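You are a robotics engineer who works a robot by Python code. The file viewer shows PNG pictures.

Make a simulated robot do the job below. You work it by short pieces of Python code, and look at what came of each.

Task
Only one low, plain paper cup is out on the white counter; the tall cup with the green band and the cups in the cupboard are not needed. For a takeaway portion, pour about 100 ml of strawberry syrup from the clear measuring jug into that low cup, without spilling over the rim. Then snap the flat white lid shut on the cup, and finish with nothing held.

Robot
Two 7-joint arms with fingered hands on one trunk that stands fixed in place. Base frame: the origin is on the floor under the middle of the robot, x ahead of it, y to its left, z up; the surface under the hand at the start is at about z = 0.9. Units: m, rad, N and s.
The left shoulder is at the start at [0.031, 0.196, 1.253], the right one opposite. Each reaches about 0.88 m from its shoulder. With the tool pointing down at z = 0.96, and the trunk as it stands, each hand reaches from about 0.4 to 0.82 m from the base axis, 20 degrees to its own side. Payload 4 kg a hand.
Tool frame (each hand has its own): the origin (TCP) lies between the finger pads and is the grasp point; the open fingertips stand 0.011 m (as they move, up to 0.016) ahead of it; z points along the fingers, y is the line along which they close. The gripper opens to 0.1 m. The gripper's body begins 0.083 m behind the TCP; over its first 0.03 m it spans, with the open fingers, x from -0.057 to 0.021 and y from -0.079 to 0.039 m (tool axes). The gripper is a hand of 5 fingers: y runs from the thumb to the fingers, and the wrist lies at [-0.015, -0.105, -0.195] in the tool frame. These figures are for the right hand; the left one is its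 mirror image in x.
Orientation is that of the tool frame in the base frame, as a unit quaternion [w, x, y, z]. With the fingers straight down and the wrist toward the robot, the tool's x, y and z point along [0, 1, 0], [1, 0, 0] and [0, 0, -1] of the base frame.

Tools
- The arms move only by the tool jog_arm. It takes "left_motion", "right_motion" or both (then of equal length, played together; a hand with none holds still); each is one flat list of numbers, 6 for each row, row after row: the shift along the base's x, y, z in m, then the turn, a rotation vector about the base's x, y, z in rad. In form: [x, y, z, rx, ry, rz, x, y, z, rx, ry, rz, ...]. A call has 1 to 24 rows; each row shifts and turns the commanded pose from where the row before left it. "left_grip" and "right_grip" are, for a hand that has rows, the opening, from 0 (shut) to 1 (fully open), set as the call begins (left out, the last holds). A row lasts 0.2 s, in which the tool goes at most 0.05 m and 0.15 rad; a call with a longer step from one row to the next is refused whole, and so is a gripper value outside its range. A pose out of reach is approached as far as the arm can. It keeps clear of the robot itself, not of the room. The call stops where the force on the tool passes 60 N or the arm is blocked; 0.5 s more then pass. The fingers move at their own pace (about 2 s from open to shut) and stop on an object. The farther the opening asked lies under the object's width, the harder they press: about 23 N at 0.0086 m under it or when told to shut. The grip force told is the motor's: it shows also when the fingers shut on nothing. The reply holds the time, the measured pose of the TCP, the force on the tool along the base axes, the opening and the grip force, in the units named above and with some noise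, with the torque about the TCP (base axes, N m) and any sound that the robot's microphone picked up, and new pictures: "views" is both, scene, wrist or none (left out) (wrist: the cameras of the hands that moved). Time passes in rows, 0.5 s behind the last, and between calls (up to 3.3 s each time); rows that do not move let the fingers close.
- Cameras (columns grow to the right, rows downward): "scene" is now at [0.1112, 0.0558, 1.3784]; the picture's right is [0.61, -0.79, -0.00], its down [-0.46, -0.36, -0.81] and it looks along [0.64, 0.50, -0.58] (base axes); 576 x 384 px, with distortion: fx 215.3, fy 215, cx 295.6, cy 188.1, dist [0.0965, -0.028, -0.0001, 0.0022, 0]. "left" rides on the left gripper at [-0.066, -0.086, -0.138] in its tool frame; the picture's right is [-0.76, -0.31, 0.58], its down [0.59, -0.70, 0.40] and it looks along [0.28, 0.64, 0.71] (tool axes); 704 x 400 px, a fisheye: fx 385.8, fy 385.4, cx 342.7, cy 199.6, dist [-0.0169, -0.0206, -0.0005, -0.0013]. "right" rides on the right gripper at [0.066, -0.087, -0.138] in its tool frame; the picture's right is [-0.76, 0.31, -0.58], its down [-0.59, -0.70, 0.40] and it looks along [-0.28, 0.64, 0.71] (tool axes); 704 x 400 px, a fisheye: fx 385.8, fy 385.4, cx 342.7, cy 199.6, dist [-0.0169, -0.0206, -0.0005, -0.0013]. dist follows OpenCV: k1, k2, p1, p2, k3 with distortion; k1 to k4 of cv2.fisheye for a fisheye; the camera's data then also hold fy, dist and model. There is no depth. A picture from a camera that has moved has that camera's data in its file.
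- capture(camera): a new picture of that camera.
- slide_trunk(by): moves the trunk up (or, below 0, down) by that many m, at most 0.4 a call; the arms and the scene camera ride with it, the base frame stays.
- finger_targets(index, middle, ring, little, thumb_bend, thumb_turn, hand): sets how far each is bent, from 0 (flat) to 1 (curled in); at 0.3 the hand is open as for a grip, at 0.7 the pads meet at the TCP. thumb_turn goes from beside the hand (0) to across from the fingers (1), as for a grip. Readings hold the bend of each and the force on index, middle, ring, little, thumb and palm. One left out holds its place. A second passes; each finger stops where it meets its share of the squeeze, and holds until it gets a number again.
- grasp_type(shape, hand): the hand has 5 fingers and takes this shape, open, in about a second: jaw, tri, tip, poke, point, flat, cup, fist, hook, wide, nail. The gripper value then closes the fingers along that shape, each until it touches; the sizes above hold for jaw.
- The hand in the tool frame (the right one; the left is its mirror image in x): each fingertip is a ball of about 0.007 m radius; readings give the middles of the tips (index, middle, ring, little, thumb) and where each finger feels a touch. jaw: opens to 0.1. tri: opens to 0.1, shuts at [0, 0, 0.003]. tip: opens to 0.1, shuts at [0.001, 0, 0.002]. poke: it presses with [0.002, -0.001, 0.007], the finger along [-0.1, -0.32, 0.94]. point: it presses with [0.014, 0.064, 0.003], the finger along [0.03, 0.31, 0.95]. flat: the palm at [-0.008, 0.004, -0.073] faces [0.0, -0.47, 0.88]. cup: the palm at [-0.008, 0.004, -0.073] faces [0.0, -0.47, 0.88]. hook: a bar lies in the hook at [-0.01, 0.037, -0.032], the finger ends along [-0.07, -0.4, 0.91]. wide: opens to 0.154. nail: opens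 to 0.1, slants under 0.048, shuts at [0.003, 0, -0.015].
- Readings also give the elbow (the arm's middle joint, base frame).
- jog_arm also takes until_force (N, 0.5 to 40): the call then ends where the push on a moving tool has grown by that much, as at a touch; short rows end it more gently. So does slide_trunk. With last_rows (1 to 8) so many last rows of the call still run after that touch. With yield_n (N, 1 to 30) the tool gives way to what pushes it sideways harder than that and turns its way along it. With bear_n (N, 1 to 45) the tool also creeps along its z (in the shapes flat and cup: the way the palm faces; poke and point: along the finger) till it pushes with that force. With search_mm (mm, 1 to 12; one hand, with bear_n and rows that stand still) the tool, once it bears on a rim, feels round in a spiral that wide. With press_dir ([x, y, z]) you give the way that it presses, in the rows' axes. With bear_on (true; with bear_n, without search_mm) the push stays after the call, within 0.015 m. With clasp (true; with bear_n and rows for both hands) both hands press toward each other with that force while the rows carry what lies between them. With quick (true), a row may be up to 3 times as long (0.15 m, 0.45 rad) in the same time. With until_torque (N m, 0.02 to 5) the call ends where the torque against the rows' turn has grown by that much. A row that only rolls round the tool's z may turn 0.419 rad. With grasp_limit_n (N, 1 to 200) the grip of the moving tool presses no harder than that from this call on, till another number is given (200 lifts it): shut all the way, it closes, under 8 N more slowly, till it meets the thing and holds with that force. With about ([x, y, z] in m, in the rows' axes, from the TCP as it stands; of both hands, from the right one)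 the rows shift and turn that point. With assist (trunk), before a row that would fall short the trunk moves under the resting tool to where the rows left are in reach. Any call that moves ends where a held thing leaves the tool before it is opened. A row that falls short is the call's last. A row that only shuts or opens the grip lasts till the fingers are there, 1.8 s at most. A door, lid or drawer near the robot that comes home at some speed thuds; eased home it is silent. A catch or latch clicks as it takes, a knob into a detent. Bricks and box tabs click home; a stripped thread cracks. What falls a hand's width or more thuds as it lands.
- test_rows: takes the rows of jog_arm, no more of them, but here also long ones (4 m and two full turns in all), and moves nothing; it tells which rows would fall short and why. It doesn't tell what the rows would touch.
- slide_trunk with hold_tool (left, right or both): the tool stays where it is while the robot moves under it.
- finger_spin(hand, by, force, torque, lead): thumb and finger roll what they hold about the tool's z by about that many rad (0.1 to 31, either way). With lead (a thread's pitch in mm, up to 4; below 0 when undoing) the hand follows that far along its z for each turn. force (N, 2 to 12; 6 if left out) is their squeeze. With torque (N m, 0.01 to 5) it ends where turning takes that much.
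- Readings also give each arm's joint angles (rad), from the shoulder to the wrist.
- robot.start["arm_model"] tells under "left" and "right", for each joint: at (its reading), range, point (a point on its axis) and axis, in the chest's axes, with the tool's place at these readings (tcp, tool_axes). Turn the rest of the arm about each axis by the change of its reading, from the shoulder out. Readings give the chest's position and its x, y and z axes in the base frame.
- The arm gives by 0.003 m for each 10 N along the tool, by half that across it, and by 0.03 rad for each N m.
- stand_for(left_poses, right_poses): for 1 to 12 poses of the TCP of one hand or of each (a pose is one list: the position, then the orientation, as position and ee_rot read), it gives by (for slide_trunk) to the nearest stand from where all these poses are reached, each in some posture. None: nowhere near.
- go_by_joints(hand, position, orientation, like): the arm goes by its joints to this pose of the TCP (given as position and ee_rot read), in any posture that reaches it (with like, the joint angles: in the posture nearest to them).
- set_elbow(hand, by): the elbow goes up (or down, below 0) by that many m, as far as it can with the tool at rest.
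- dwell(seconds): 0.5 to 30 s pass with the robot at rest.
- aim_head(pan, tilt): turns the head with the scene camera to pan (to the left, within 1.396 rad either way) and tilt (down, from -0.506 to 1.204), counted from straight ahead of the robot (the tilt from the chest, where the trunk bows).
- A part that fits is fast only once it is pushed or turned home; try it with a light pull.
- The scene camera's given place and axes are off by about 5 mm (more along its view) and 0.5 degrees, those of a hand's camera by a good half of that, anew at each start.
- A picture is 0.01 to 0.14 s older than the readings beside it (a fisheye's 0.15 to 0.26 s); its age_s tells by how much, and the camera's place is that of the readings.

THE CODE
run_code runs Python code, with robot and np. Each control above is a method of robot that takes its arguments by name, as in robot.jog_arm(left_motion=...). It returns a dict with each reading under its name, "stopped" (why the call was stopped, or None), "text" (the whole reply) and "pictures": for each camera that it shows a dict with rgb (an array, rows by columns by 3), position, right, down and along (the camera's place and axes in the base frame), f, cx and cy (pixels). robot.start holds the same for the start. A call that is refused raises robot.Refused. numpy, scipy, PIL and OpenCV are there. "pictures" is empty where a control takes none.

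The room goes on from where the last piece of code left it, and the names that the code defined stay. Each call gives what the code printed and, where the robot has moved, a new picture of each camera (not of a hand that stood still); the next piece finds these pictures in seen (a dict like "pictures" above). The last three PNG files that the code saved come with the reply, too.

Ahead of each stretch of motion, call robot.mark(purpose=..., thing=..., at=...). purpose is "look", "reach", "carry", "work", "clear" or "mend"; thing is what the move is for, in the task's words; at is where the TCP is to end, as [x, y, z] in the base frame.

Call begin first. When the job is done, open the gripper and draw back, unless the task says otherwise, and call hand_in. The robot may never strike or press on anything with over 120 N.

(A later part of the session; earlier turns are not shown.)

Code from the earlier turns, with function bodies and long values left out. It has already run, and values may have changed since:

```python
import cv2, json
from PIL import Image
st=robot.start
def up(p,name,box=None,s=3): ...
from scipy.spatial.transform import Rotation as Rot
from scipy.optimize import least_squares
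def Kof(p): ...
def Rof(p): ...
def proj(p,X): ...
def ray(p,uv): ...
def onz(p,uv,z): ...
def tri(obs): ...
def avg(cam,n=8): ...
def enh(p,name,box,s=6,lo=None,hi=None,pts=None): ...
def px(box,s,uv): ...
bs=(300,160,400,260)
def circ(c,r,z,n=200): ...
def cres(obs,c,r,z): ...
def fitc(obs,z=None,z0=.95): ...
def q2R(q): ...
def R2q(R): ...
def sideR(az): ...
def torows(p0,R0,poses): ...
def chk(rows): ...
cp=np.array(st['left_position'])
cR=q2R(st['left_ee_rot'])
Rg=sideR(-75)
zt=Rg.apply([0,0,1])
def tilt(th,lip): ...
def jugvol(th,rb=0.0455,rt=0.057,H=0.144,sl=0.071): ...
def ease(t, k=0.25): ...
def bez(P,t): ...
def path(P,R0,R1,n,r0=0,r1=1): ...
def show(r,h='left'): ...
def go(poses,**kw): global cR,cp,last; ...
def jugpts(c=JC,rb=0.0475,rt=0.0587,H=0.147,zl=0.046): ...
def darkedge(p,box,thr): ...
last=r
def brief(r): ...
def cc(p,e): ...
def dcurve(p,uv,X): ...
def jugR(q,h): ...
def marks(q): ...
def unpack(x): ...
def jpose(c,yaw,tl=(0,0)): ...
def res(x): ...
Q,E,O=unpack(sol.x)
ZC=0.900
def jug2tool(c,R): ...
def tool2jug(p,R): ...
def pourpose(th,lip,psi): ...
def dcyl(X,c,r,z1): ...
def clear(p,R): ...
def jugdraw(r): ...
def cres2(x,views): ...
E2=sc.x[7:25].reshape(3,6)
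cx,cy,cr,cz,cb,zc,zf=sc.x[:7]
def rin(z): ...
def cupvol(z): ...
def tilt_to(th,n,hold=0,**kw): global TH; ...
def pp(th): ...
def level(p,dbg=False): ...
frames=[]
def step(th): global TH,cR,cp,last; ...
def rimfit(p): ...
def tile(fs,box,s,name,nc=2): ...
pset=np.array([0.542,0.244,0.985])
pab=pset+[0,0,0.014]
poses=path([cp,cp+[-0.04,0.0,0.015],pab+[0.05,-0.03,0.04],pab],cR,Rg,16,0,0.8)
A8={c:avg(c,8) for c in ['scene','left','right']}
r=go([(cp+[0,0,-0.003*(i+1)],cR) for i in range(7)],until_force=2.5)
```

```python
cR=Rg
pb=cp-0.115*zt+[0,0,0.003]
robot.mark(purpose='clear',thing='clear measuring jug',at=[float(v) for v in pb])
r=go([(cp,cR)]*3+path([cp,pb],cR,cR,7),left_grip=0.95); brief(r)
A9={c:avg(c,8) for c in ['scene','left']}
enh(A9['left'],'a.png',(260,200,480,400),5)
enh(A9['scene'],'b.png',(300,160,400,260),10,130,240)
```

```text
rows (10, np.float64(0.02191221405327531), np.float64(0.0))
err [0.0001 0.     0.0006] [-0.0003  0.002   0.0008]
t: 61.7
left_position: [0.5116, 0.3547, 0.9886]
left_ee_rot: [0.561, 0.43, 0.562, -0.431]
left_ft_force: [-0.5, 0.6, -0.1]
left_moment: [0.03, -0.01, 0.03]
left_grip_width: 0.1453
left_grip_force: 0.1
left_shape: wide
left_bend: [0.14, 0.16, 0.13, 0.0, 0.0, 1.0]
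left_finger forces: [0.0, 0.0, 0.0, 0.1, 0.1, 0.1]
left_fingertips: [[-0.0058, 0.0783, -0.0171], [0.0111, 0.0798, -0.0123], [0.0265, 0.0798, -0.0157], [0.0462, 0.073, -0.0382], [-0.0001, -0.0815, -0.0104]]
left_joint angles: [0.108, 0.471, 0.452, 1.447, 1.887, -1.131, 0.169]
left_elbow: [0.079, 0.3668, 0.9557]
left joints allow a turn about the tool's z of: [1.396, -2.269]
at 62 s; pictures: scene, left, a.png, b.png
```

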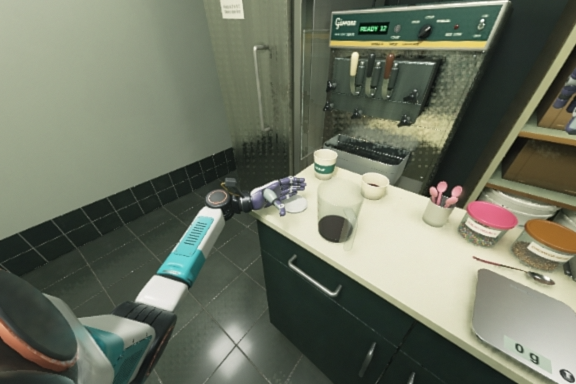

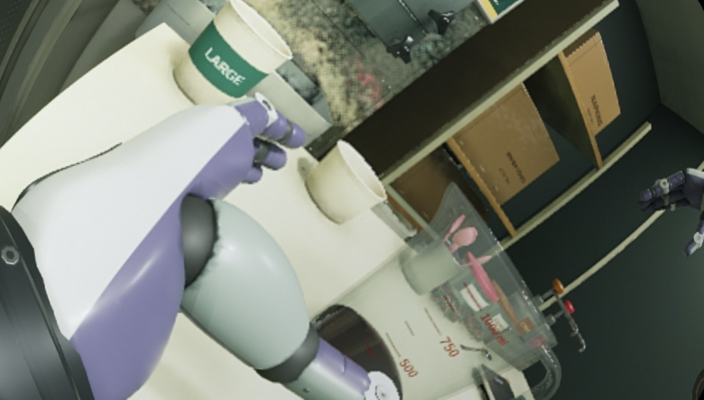

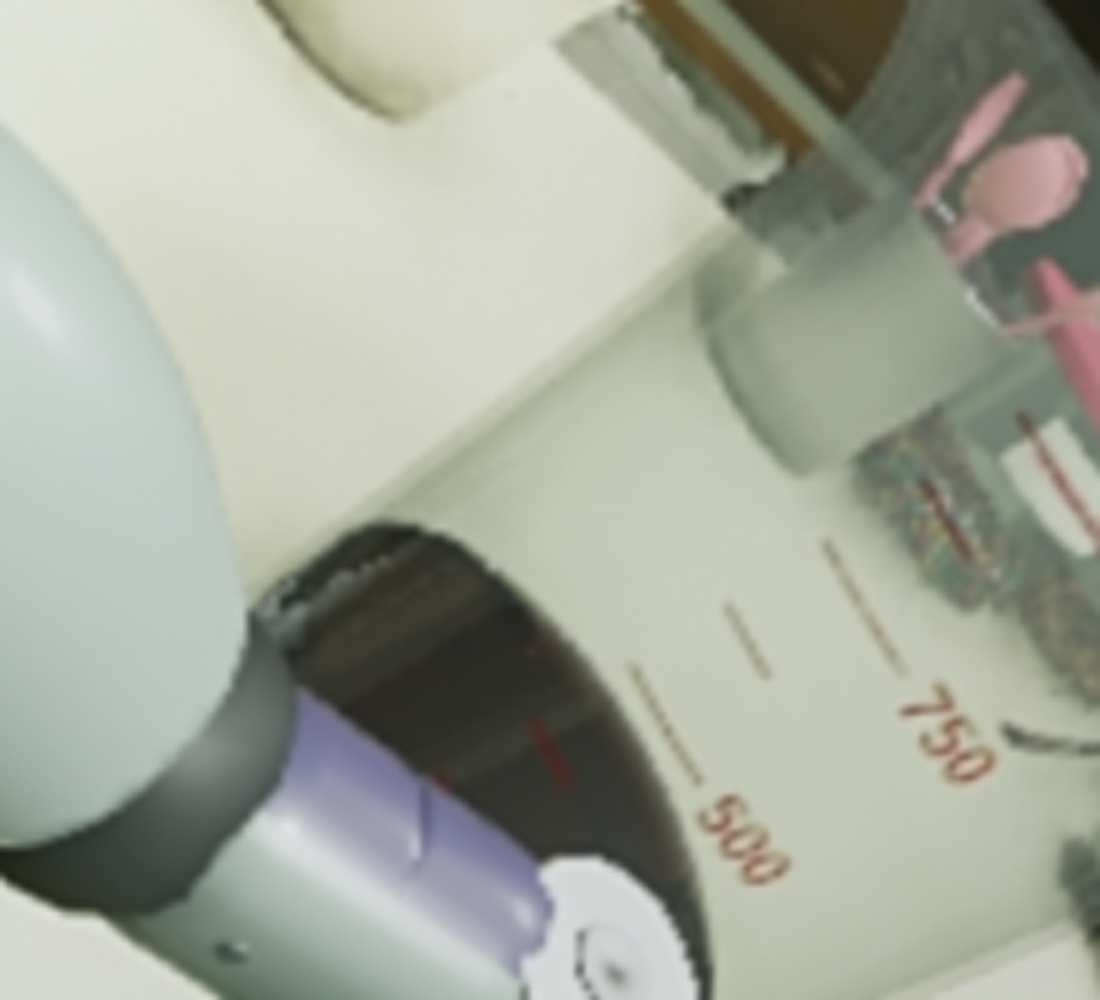

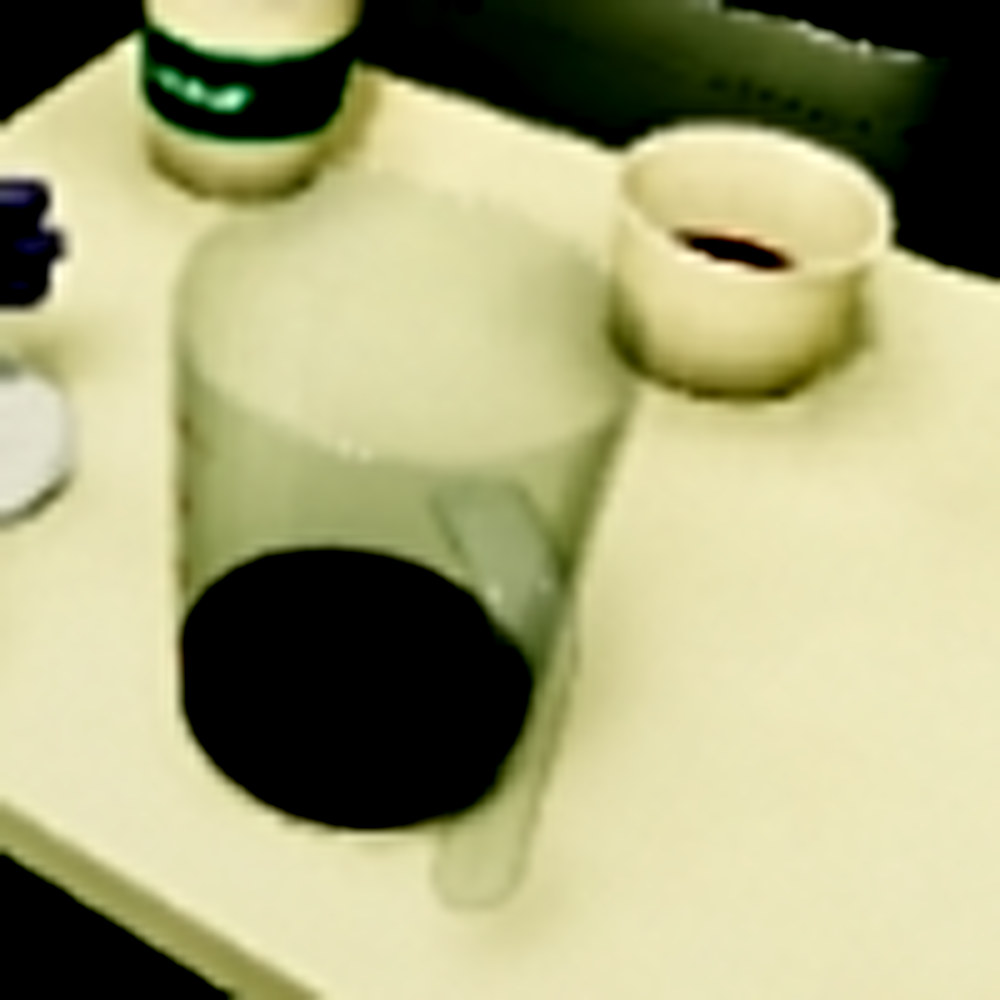

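```python
b9=(260,200,480,400)
mk9=px(b9,5,[(924,483),(970,560),(825,540),(905,675),(727,603),(770,678),(630,663),(702,785),(535,720),(572,785)])
liq9=px(b9,5,[(400,524),(460,545),(520,592),(580,660),(640,745),(685,840),(708,930)])
liqS9=px(bs,10,[(182,630),(215,580),(280,553),(340,548),(410,562),(470,600)])
l9=cc(A9['left'],E[0]); s9=cc(A9['scene'],E[2])
def f(x):
    c,R=jpose([x[0],x[1],Q['zc']+x[4]],x[2]); C=circ(c,jugR(Q,x[3])-.0015,c[2]+x[3])
    return np.r_[(proj(l9,R.apply(marks(Q)[2:])+c)-mk9).ravel(),dcurve(l9,liq9,C),dcurve(s9,liqS9,C),x[4]/.002]
s=least_squares(f,[.537,.242,.8,.02,0]); print(s.x,np.std(s.fun)); JC2=np.array([s.x[0],s.x[1],ZC]); JY2=s.x[2]
def jv(h):
    hs=np.linspace(h,0.0527,100); return 375-(np.pi*(0.0479+0.06*hs)**2).mean()*(0.0527-h)*1e6
print('V0',jv(Q['zl']),'V1',jv(s.x[3]),'rho',(5.3-3.0)/9.81/(jv(Q['zl'])-jv(s.x[3]))*1e3)
AM=st['arm_model']['left']
def fk(qj,r=None):
    r=r or last; cpos=np.array(r['chest position']); CA=np.array(r['chest axes'])
    R=Rot.identity(); t=np.zeros(3); pts=[]
    for i in range(7):
        P=np.array(AM['point'][i]); a=np.array(AM['axis'][i]); pts.append(R.apply(P)+t)
        Ri=Rot.from_rotvec(a/np.linalg.norm(a)*(qj[i]-AM['at'][i])); t=R.apply(P-Ri.apply(P))+t; R=R*Ri
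    pts.append(R.apply(AM['tcp'])+t); TA=R.as_matrix()@np.array(AM['tool_axes']).T
    return np.array(pts)@CA+cpos,Rot.from_matrix(CA.T@TA)
P,R=fk(last['left_joint angles']); print(P,last['left_position'],last['left_elbow'],(R*cR.inv()).as_rotvec())
print('upper',np.linalg.norm(P[3]-P[1]),'fore',np.linalg.norm(P[5]-P[3]))
def downR(az,pitch=0):
    R=Rot.from_matrix(np.c_[[0,1,0],[1,0,0],[0,0,-1]])
    return Rot.from_rotvec([0,0,np.radians(az)])*Rot.from_rotvec([0,-np.radians(pitch),0])*R
for az in (0,-15,-30,-45,15):
    pz=[0.777,0.229,0.945]; print(az,robot.stand_for(left_poses=[pz+list(R2q(downR(az)))]).get('text'),'|',robot.test_rows(left_motion=torows(cp,cR,[(np.array([.6,.38,1.15]),downR(az)),(np.array([.777,.229,1.03]),downR(az)),(np.array(pz),downR(az))]))['text'].split('\nleft fingertips')[0])
```

```text
[0.5392 0.241  0.7932 0.0192 0.0009] 0.3635617607198172
V0 303.92091509172855 V1 111.56291428209931 rho 1.2188452631944091
[[0.0296 0.1251 1.2517]
 [0.0296 0.1961 1.2517]
 [0.0362 0.2428 1.1602]
 [0.0785 0.3637 0.9547]
 [0.1666 0.4208 0.9421]
 [0.3571 0.516  0.9745]
 [0.4006 0.4822 0.9744]
 [0.5095 0.3552 0.9891]] [0.5116, 0.3547, 0.9886] [0.079, 0.3668, 0.9557] [0.0006 0.0022 0.0016]
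upper 0.3445048099745834 fore 0.31820328898708716
0 by: -0.3 | every row is in reach
-15 by: -0.3 | every row is in reach
-30 by: -0.3 | left hand would fall short: row 2, 3 (row 2: the arm is stretched; short by 0.011 m and 0.0 rad; the last pose is in reach with the trunk moved by -0.1 m; with assist the robot looks for a place from which the rows are in reach)
-45 by: None | left hand would fall short: row 2, 3 (row 2: the arm is stretched; short by 0.052 m and 0.0 rad; the last pose is in reach with the trunk moved by -0.2 m; with assist the robot looks for a place from which the rows are in reach)
15 by: -0.3 | every row is in reach
at 62 s; pictures: scene
```

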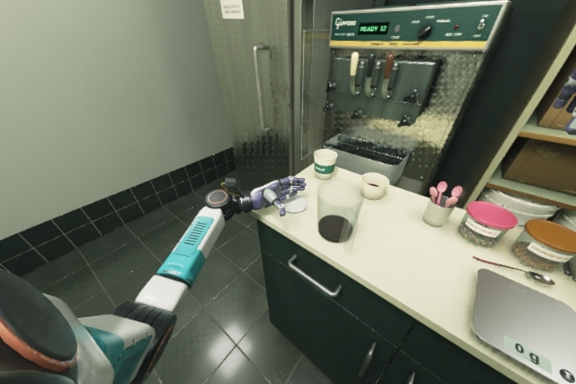

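```python
hc=[]
for x in (-0.018,0,0.02,0.04,0.058):
    for y,z in [(0.067,0.011),(0.05,0.011),(0.07,-0.02),(0.062,-0.06),(0.04,-0.085),(0,-0.11),(-0.04,-0.14),(-0.079,-0.1),(-0.1,-0.16),(0,-0.073)]: hc.append([x,y,z])
hc+=[[0,-0.068,0.011],[0,-0.05,0.011],[0.01,-0.07,-0.04],[-0.01,-0.07,-0.04],[-0.08,-0.086,-0.138],[-0.066,-0.07,-0.12],[0.075,-0.112,-0.191],[-0.045,-0.112,-0.191],[0.015,-0.15,-0.16]]
hc=np.array(hc)
def hclear(p,R,extra=None):
    X=R.apply(hc if extra is None else np.r_[hc,extra])+p
    return np.array([X[:,2].min()-ZC,min(dcyl(X,JC2,.06,1.047),dcyl(X,JC2+.055*np.array([.7,.71,0]),.02,1.047)),dcyl(X,(.787,.428),.048,1.01),dcyl(X,(.7655,.0326),.06,1.05)])
CUP=np.array([0.777,0.2287,0.961])
Rd=downR(0); pov=CUP+[0,0,0.045]
poses=path([cp,cp+[0.0,0.04,0.14],pov+[-0.06,0.08,0.16],pov],cR,Rd,21,0.05,0.8)
for p,R in poses: print(p,hclear(p,R))
print(chk(torows(cp,cR,poses)),robot.test_rows(left_motion=torows(cp,cR,poses))['text'])
robot.mark(purpose='mend',thing='low paper cup, to be weighed because the amount in it is unclear',at=[float(v) for v in CUP-[0,0,.015]])
r=robot.grasp_type(shape='tri',hand='left'); last=r; brief(r)
```

```text
[0.5116 0.3554 0.9905] [0.0155 0.0566 0.1679 0.3186]
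[0.5119 0.3574 0.998 ] [0.0257 0.058  0.1672 0.3197]
[0.5133 0.3601 1.0099] [0.0464 0.0597 0.1652 0.3202]
[0.517  0.3629 1.0257] [0.0676 0.0605 0.1608 0.3189]
[0.5244 0.3646 1.0442] [0.0868 0.0591 0.1529 0.3143]
[0.5364 0.3643 1.063 ] [0.1073 0.0556 0.141  0.3067]
[0.5516 0.3617 1.079 ] [0.1258 0.054  0.127  0.2968]
[0.5694 0.3569 1.0919] [0.1421 0.0544 0.1135 0.2847]
[0.5892 0.3501 1.1015] [0.1558 0.0549 0.1012 0.2707]
[0.6107 0.3416 1.1077] [0.1669 0.0554 0.0911 0.2553]
[0.6331 0.3315 1.1104] [0.1749 0.0552 0.0839 0.2388]
[0.6559 0.32   1.1093] [0.1798 0.0514 0.0797 0.2215]
[0.6787 0.3074 1.1044] [0.1812 0.0492 0.0775 0.204 ]
[0.7008 0.2939 1.0956] [0.1778 0.0516 0.075  0.1872]
[0.7218 0.2797 1.0825] [0.1687 0.0611 0.0726 0.1705]
[0.741  0.2649 1.0653] [0.1538 0.0762 0.072  0.1559]
[0.7558 0.252  1.047 ] [0.136  0.089  0.0761 0.1454]
[0.766  0.2418 1.0304] [0.1194 0.0987 0.084  0.1377]
[0.7724 0.2345 1.0173] [0.1063 0.1037 0.092  0.1253]
[0.7759 0.2302 1.0089] [0.0979 0.1067 0.0972 0.1155]
[0.777  0.2287 1.006 ] [0.095  0.1078 0.0989 0.1123]
(21, np.float64(0.029678255036906968), np.float64(0.13441982966875138)) every row is in reach
left fingertips at the last pose, as now bent (base frame): [[0.856, 0.223, 1.023], [0.857, 0.24, 1.019], [0.857, 0.256, 1.023], [0.85, 0.275, 1.045], [0.696, 0.229, 1.017]]
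t: 62.6
left_position: [0.5117, 0.3546, 0.9886]
left_ee_rot: [0.561, 0.429, 0.562, -0.431]
left_ft_force: [-0.2, 0.3, 0.6]
left_moment: [0.04, 0.02, -0.01]
left_grip_width: 0.1
left_grip_force: 0.1
left_shape: tri
left_bend: [0.29, 0.29, 0.89, 0.89, 0.15, 1.0]
left_finger forces: [0.0, 0.0, 0.1, 0.0, 0.0, 0.0]
left_fingertips: [[-0.0096, 0.0578, -0.0019], [0.0095, 0.0575, 0.0032], [0.0249, -0.0143, -0.0328], [0.0352, -0.0109, -0.0383], [-0.0019, -0.0593, 0.0036]]
left_joint angles: [0.108, 0.471, 0.452, 1.449, 1.887, -1.129, 0.169]
left_elbow: [0.079, 0.3668, 0.9557]
at 63 s; pictures: scene, left
```

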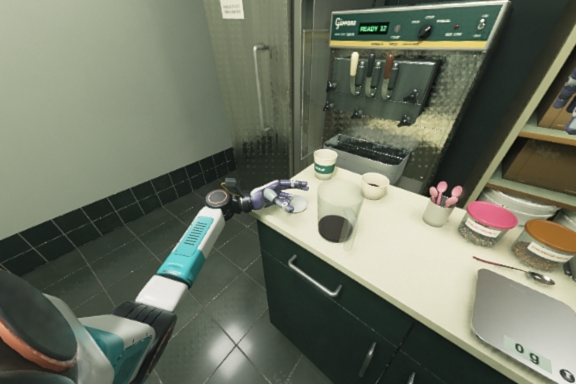

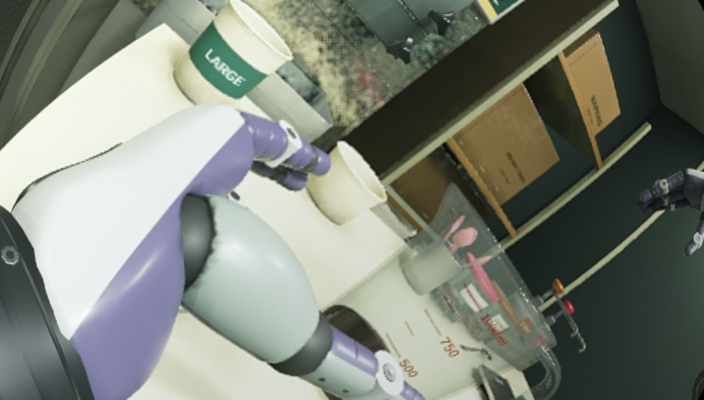

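```python
r=go(poses); brief(r)
r=robot.dwell(seconds=6); last=r; print(r['left_mean force'],r['right_mean force']); TARE=np.array(r['left_mean force'])
A10={c:avg(c,8) for c in ['scene','left','right']}
def cupdraw(): return [circ((cx,cy),cr,cz),circ((cx,cy),cb,zc),circ((cx,cy),rin(.9185),.9185)]
enh(cc(A10['left'],E2[0]),'a.png',(150,80,550,400),3,pts=cupdraw())
enh(cc(A10['right'],E2[1]),'b.png',(0,0,200,200),6,pts=cupdraw())
enh(A10['scene'],'c.png',(280,80,440,260),6)
print(fk(r['left_joint angles'])[0])
```

```text
rows (21, np.float64(0.029678255036906968), np.float64(0.13441982966875138))
err [-0.0004 -0.0001  0.0012] [ 0.0057 -0.     -0.0028]
t: 67.2
left_position: [0.7766, 0.2286, 1.0072]
left_ee_rot: [-0.002, 0.708, 0.706, 0.002]
left_ft_force: [-0.1, -0.2, 1.0]
left_moment: [-0.01, -0.01, -0.01]
left_grip_width: 0.0992
left_grip_force: 0.0
left_shape: tri
left_bend: [0.3, 0.3, 0.93, 0.96, 0.28, 0.98]
left_finger forces: [0.1, 0.0, 0.0, 0.0, 0.1, 0.1]
left_fingertips: [[-0.0092, 0.0562, -0.0001], [0.0093, 0.0572, 0.0043], [0.0235, -0.0159, -0.0402], [0.0332, -0.0162, -0.0495], [-0.0003, -0.0579, 0.0022]]
left_joint angles: [1.292, 0.291, -0.728, 0.665, 0.672, -1.103, 0.185]
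left_elbow: [0.3559, 0.2753, 1.1711]
left joints allow a turn about the tool's z of: [0.349, -0.698]
[-0.04, -0.02, 0.07] [-0.1, 0.06, 0.01]
[[0.0294 0.1251 1.2517]
 [0.0295 0.1961 1.2517]
 [0.1233 0.2254 1.2211]
 [0.3548 0.2746 1.1696]
 [0.4604 0.2783 1.1653]
 [0.6698 0.2421 1.2012]
 [0.7029 0.2423 1.1573]
 [0.7752 0.2279 1.0062]]
at 73 s; pictures: scene, left, a.png, b.png, c.png
```

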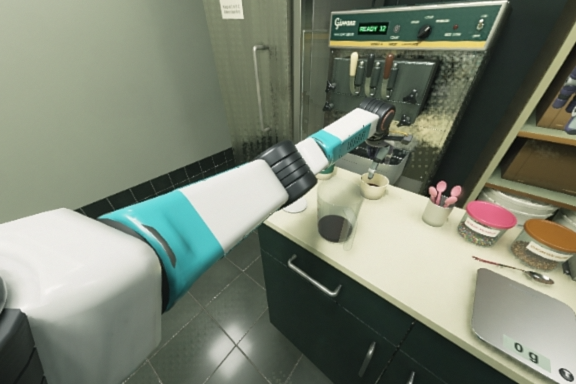

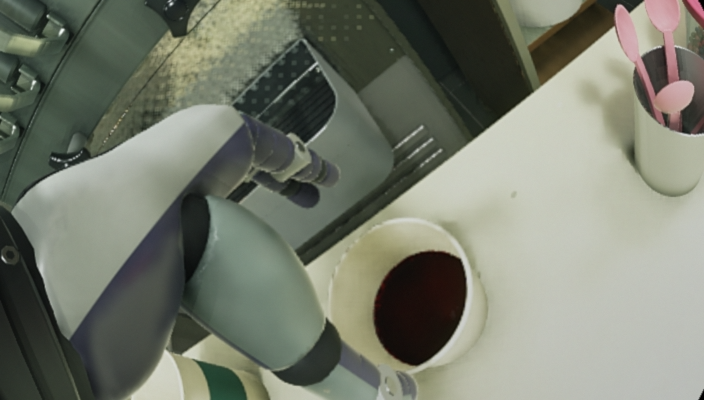

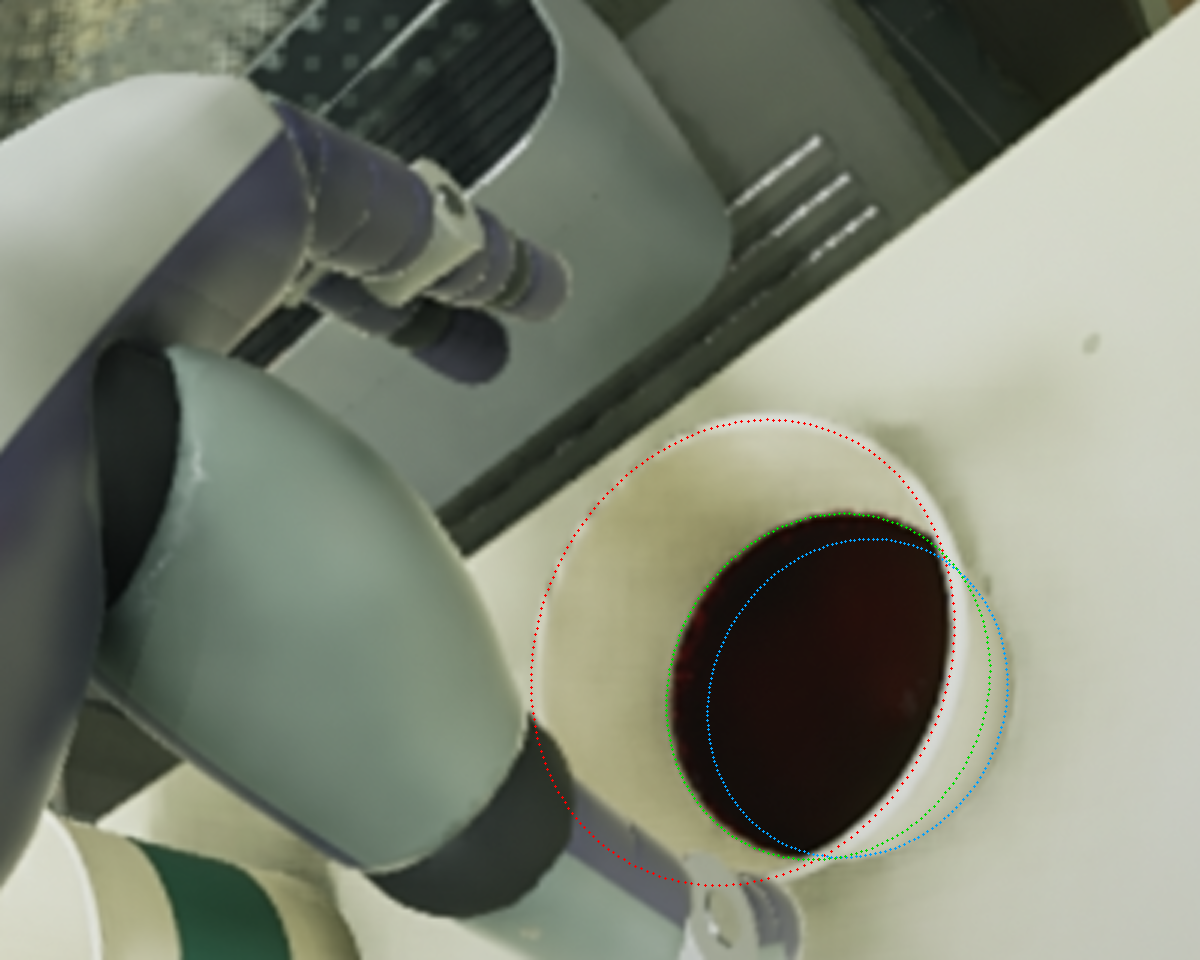

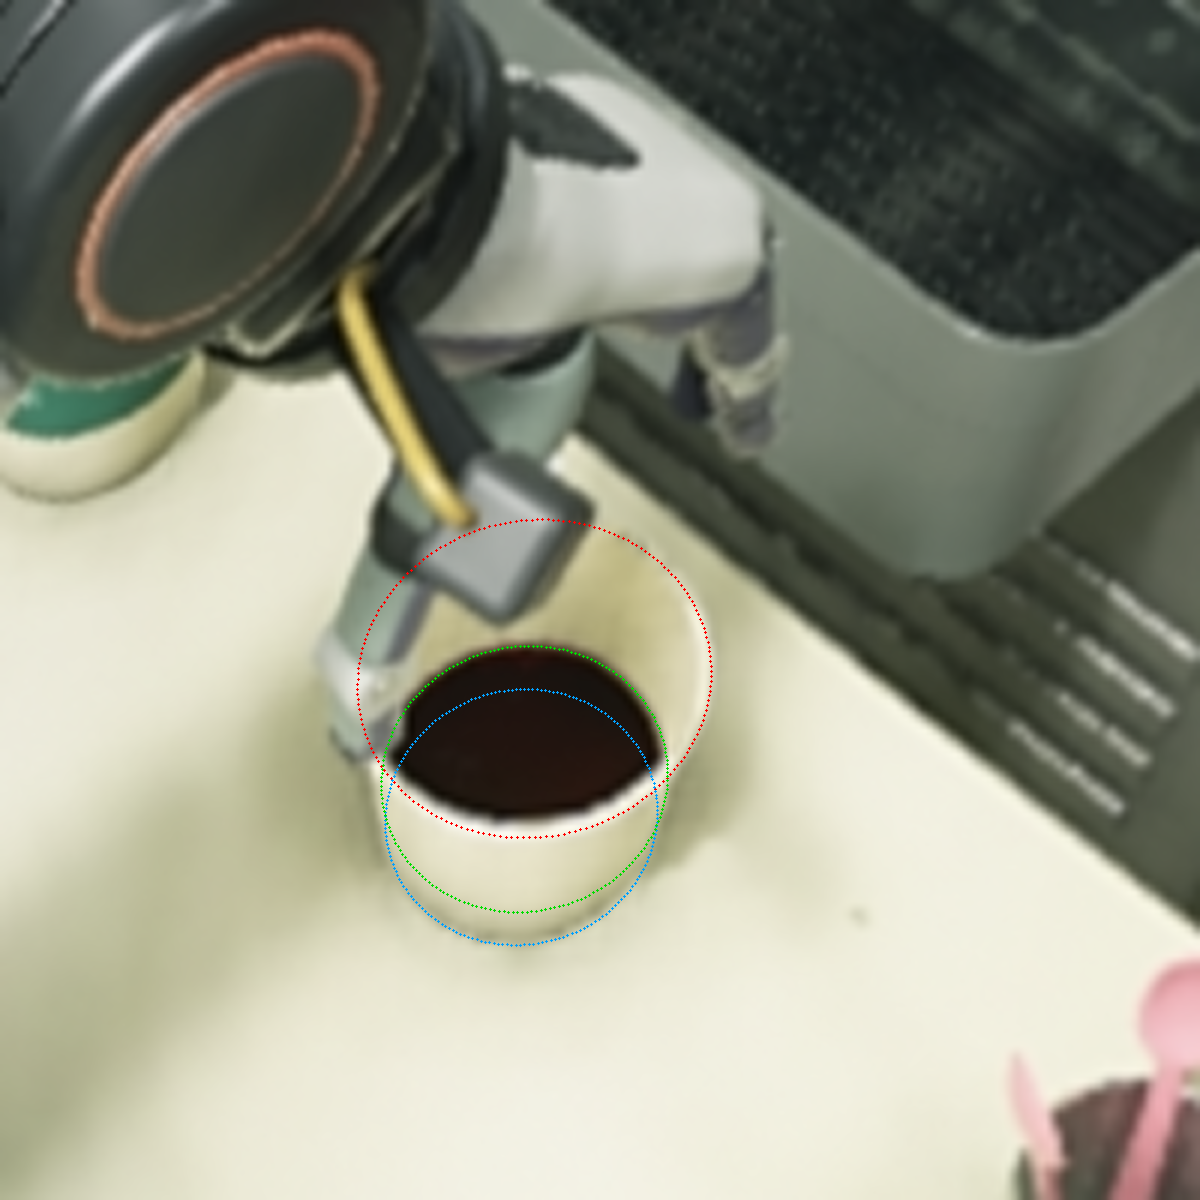

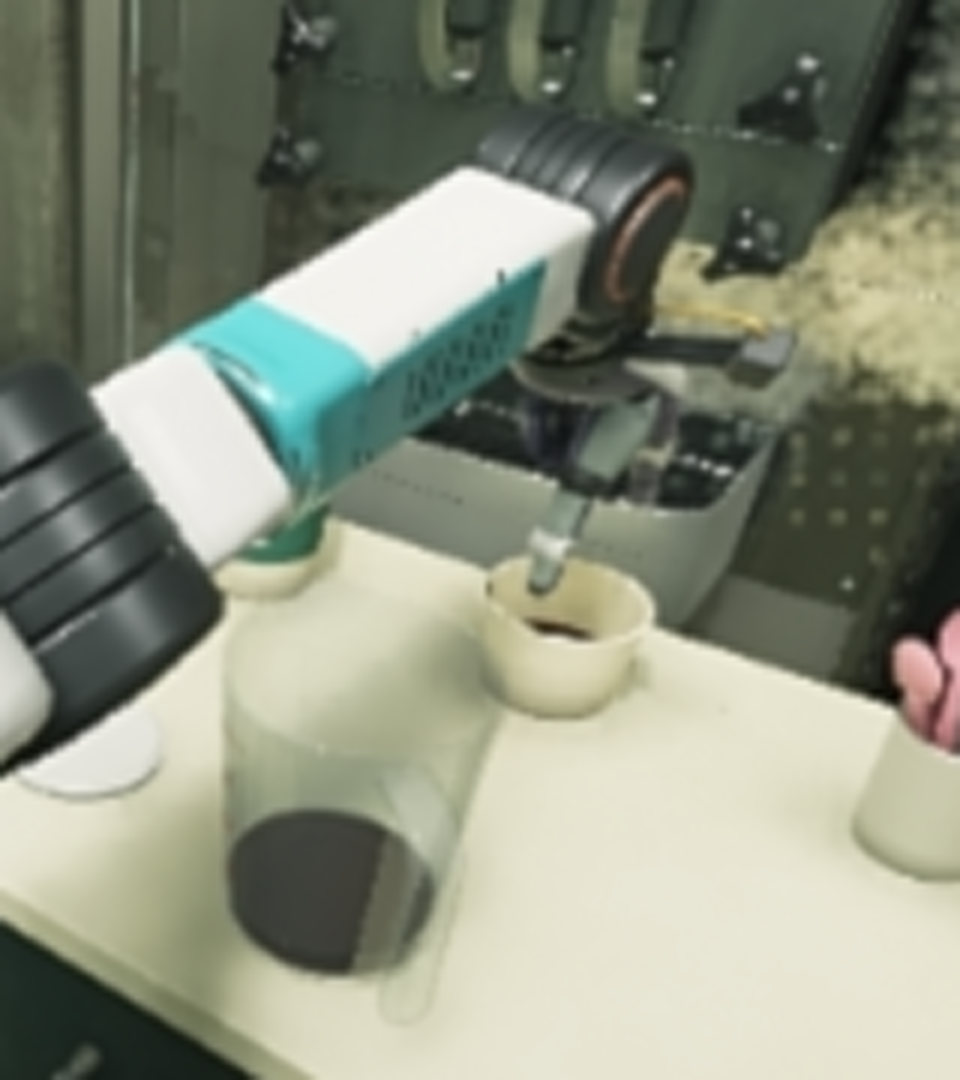

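```python
pgc=np.array([0.7768,0.2280,0.9490])
r=go(path([cp,pgc+[0,0,0.016]],cR,Rd,4)); print(r['left_ft_force'],r['left_finger forces'])
r=go([(pgc+[0,0,0.016-0.004*(i+1)],Rd) for i in range(4)],until_force=2.0); brief(r)
```

```text
rows (4, np.float64(0.013668820968418162), np.float64(1.8503717077085947e-17))
err [ 0.001  -0.0003 -0.0004] [ 0.0042  0.0014 -0.0028]
[0.9, -0.5, 0.3] [0.0, 0.0, 0.0, 0.0, 0.0, 0.0]
rows (4, np.float64(0.0040000000000000036), np.float64(0.0))
err [-0.0006  0.0009  0.0012] [ 0.0042 -0.0014 -0.0028]
t: 75.8
left_position: [0.7762, 0.2289, 0.9502]
left_ee_rot: [-0.001, 0.708, 0.706, 0.002]
left_ft_force: [-0.3, -0.2, 0.2]
left_moment: [0.05, -0.06, 0.01]
left_grip_width: 0.0992
left_grip_force: 0.0
left_shape: tri
left_bend: [0.3, 0.3, 0.93, 0.96, 0.28, 0.98]
left_finger forces: [0.1, 0.0, 0.1, 0.0, 0.1, 0.0]
left_fingertips: [[-0.0092, 0.0562, -0.0001], [0.0093, 0.0572, 0.0043], [0.0235, -0.0159, -0.0402], [0.0332, -0.0162, -0.0495], [-0.0003, -0.0579, 0.0022]]
left_joint angles: [1.237, 0.255, -0.721, 0.569, 0.658, -0.979, 0.154]
left_elbow: [0.353, 0.2644, 1.1557]
left joints allow a turn about the tool's z of: [0.175, -0.524]
at 76 s; pictures: scene, left
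```

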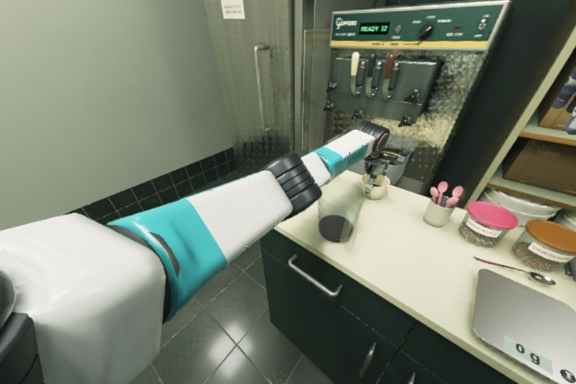

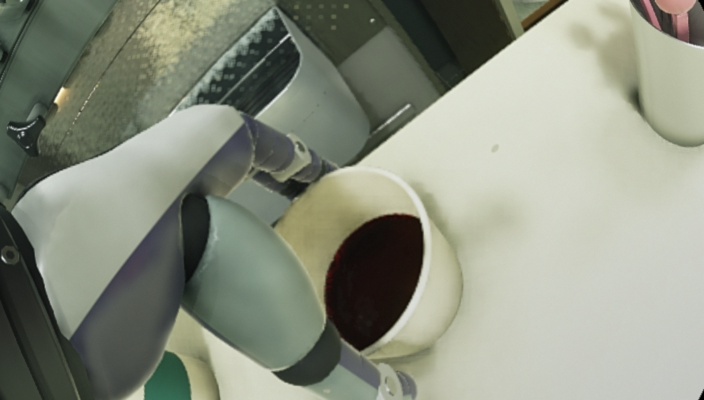

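```python
A11={c:avg(c,6) for c in ['left']}
r=go([(cp,cR)]*4,left_grip=0.6,grasp_limit_n=8); brief(r)
A12={c:avg(c,6) for c in ['left']}
enh(cc(A11['left'],E2[0]),'a.png',(200,100,520,400),3,pts=cupdraw())
enh(cc(A12['left'],E2[0]),'b.png',(200,100,520,400),3,pts=cupdraw())
```

```text
rows (4, np.float64(0.0), np.float64(0.0))
err [0.     0.0012 0.0009] [ 0.0042 -0.0014 -0.0028]
t: 77.9
left_position: [0.7768, 0.2292, 0.9499]
left_ee_rot: [-0.001, 0.708, 0.706, 0.002]
left_ft_force: [0.3, 0.0, 0.0]
left_mean force: [-0.3, -0.15, 0.07]
left_moment: [0.0, -0.03, 0.01]
left_grip_width: 0.0736
left_grip_force: 7.9
left_shape: tri
left_bend: [0.38, 0.42, 1.0, 1.0, 0.41, 0.99]
left_finger forces: [5.2, 3.1, 0.1, 0.0, 8.0, 0.0]
left_fingertips: [[-0.0099, 0.0466, 0.0039], [0.0074, 0.0403, 0.0039], [0.0234, -0.0207, -0.0524], [0.0309, -0.0177, -0.0606], [0.0002, -0.0432, 0.0029]]
left_touch: [[-0.0076, 0.0368, -0.0118], [0.0086, 0.0362, 0.0038], -, -, [0.0002, -0.0381, 0.003]]
left_joint angles: [1.237, 0.257, -0.721, 0.569, 0.656, -0.979, 0.155]
left_elbow: [0.3512, 0.2646, 1.1522]
left joints allow a turn about the tool's z of: [0.175, -0.524]
at 78 s; pictures: scene, left, a.png, b.png
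```

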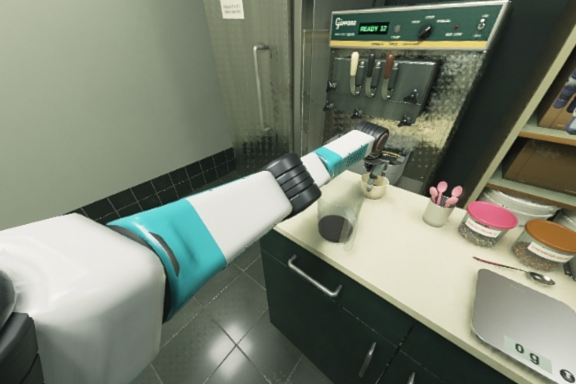

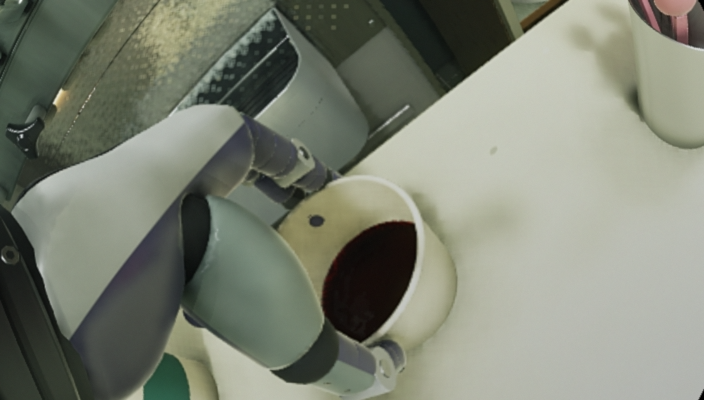

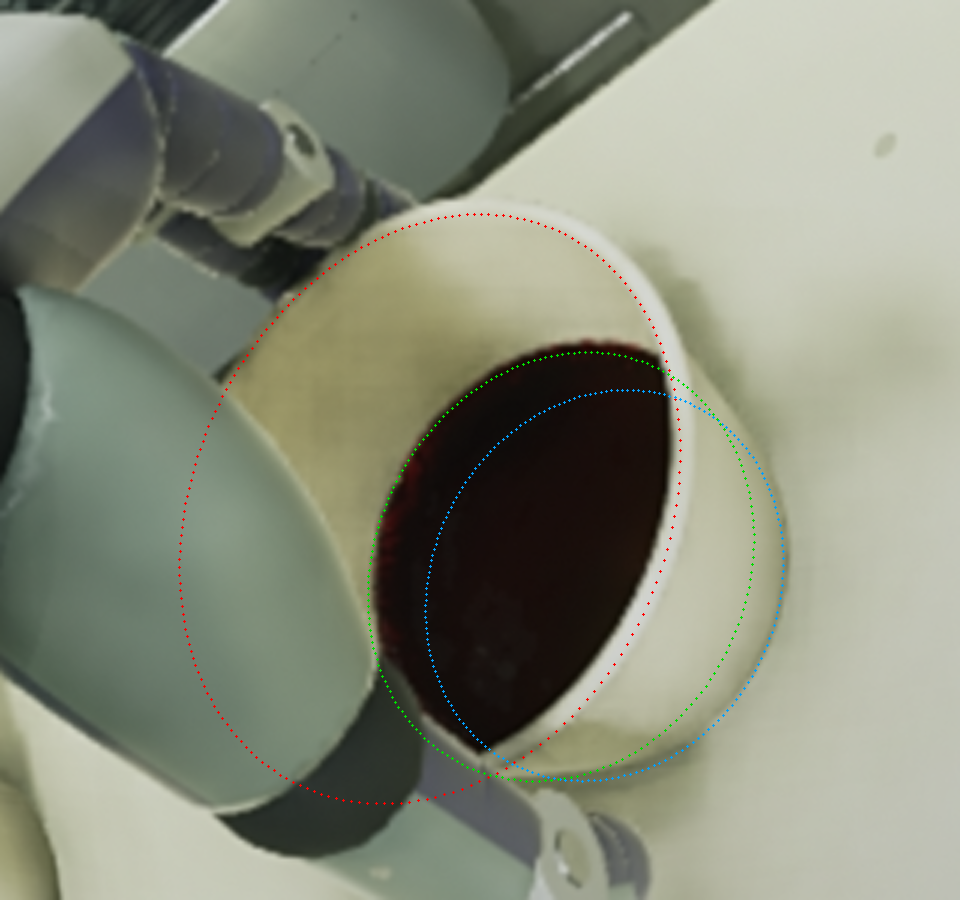

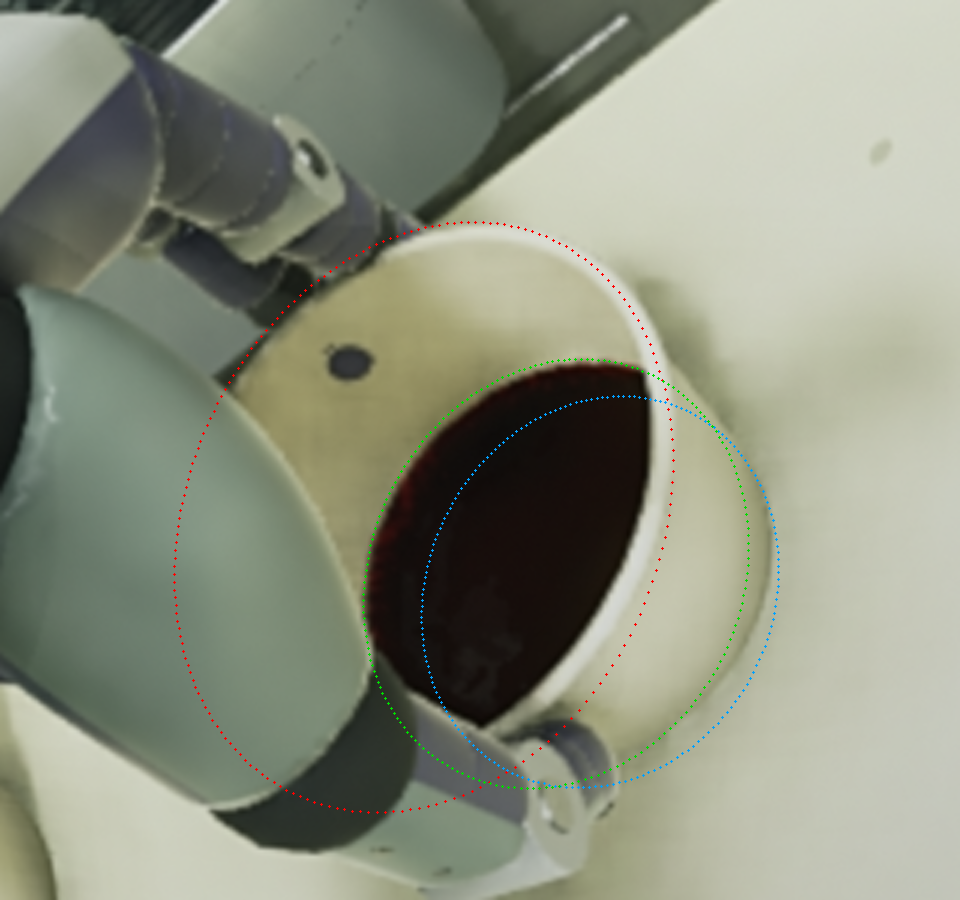

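```python
r=go([(cp,cR)]*2+path([cp,cp+[0,0,0.015]],cR,cR,4),grasp_limit_n=5); brief(r)
r=robot.dwell(seconds=6); last=r; brief(r); print('net',np.array(r['left_mean force'])-TARE)
A13={c:avg(c,6) for c in ['left','right']}
enh(A13['left'],'a.png',(200,100,520,400),3)
enh(A13['right'],'b.png',(0,0,200,200),5)
```

```text
rows (6, np.float64(0.0050000000000001155), np.float64(0.0))
err [ 0.0007 -0.0008 -0.0005] [ 0.0042  0.0014 -0.0028]
t: 79.6
left_position: [0.7775, 0.2272, 0.9635]
left_ee_rot: [-0.002, 0.708, 0.706, 0.001]
left_ft_force: [-0.5, 1.3, -2.7]
left_moment: [-0.01, 0.02, -0.01]
left_grip_width: 0.0702
left_grip_force: 5.5
left_shape: tri
left_bend: [0.39, 0.43, 1.0, 1.0, 0.42, 0.99]
left_finger forces: [2.4, 1.7, 0.0, 0.0, 4.3, 0.0]
left_fingertips: [[-0.0095, 0.045, 0.0031], [0.0083, 0.0409, 0.0035], [0.0231, -0.0187, -0.0536], [0.0319, -0.0174, -0.0619], [0.0003, -0.0414, 0.0027]]
left_touch: [[-0.0081, 0.0363, -0.0119], [0.0082, 0.0347, 0.0041], -, -, [-0.0003, -0.0353, 0.0033]]
left_joint angles: [1.244, 0.271, -0.717, 0.609, 0.653, -1.019, 0.169]
left_elbow: [0.3531, 0.2685, 1.1531]
left joints allow a turn about the tool's z of: [0.349, -0.698]
t: 85.6
left_position: [0.7764, 0.2283, 0.9644]
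left_ee_rot: [-0.001, 0.709, 0.706, 0.002]
left_ft_force: [-0.2, -0.1, -2.1]
left_mean force: [-0.05, 0.03, -2.69]
left_moment: [-0.03, 0.03, 0.0]
left_grip_width: 0.0699
left_grip_force: 4.9
left_shape: tri
left_bend: [0.39, 0.43, 1.0, 1.0, 0.43, 0.99]
left_finger forces: [2.3, 1.6, 0.0, 0.0, 4.1, 0.0]
left_fingertips: [[-0.0095, 0.045, 0.0031], [0.0083, 0.0409, 0.0035], [0.0231, -0.0187, -0.0536], [0.0318, -0.0166, -0.0606], [0.0003, -0.0414, 0.0027]]
left_touch: [[-0.0078, 0.0361, -0.0123], [0.0078, 0.0345, 0.0039], -, -, [0.0014, -0.0351, 0.0025]]
left_joint angles: [1.243, 0.272, -0.716, 0.613, 0.653, -1.019, 0.168]
left_elbow: [0.3531, 0.2685, 1.1531]
net [-0.01  0.05 -2.76]
at 86 s; pictures: scene, left, a.png, b.png
```

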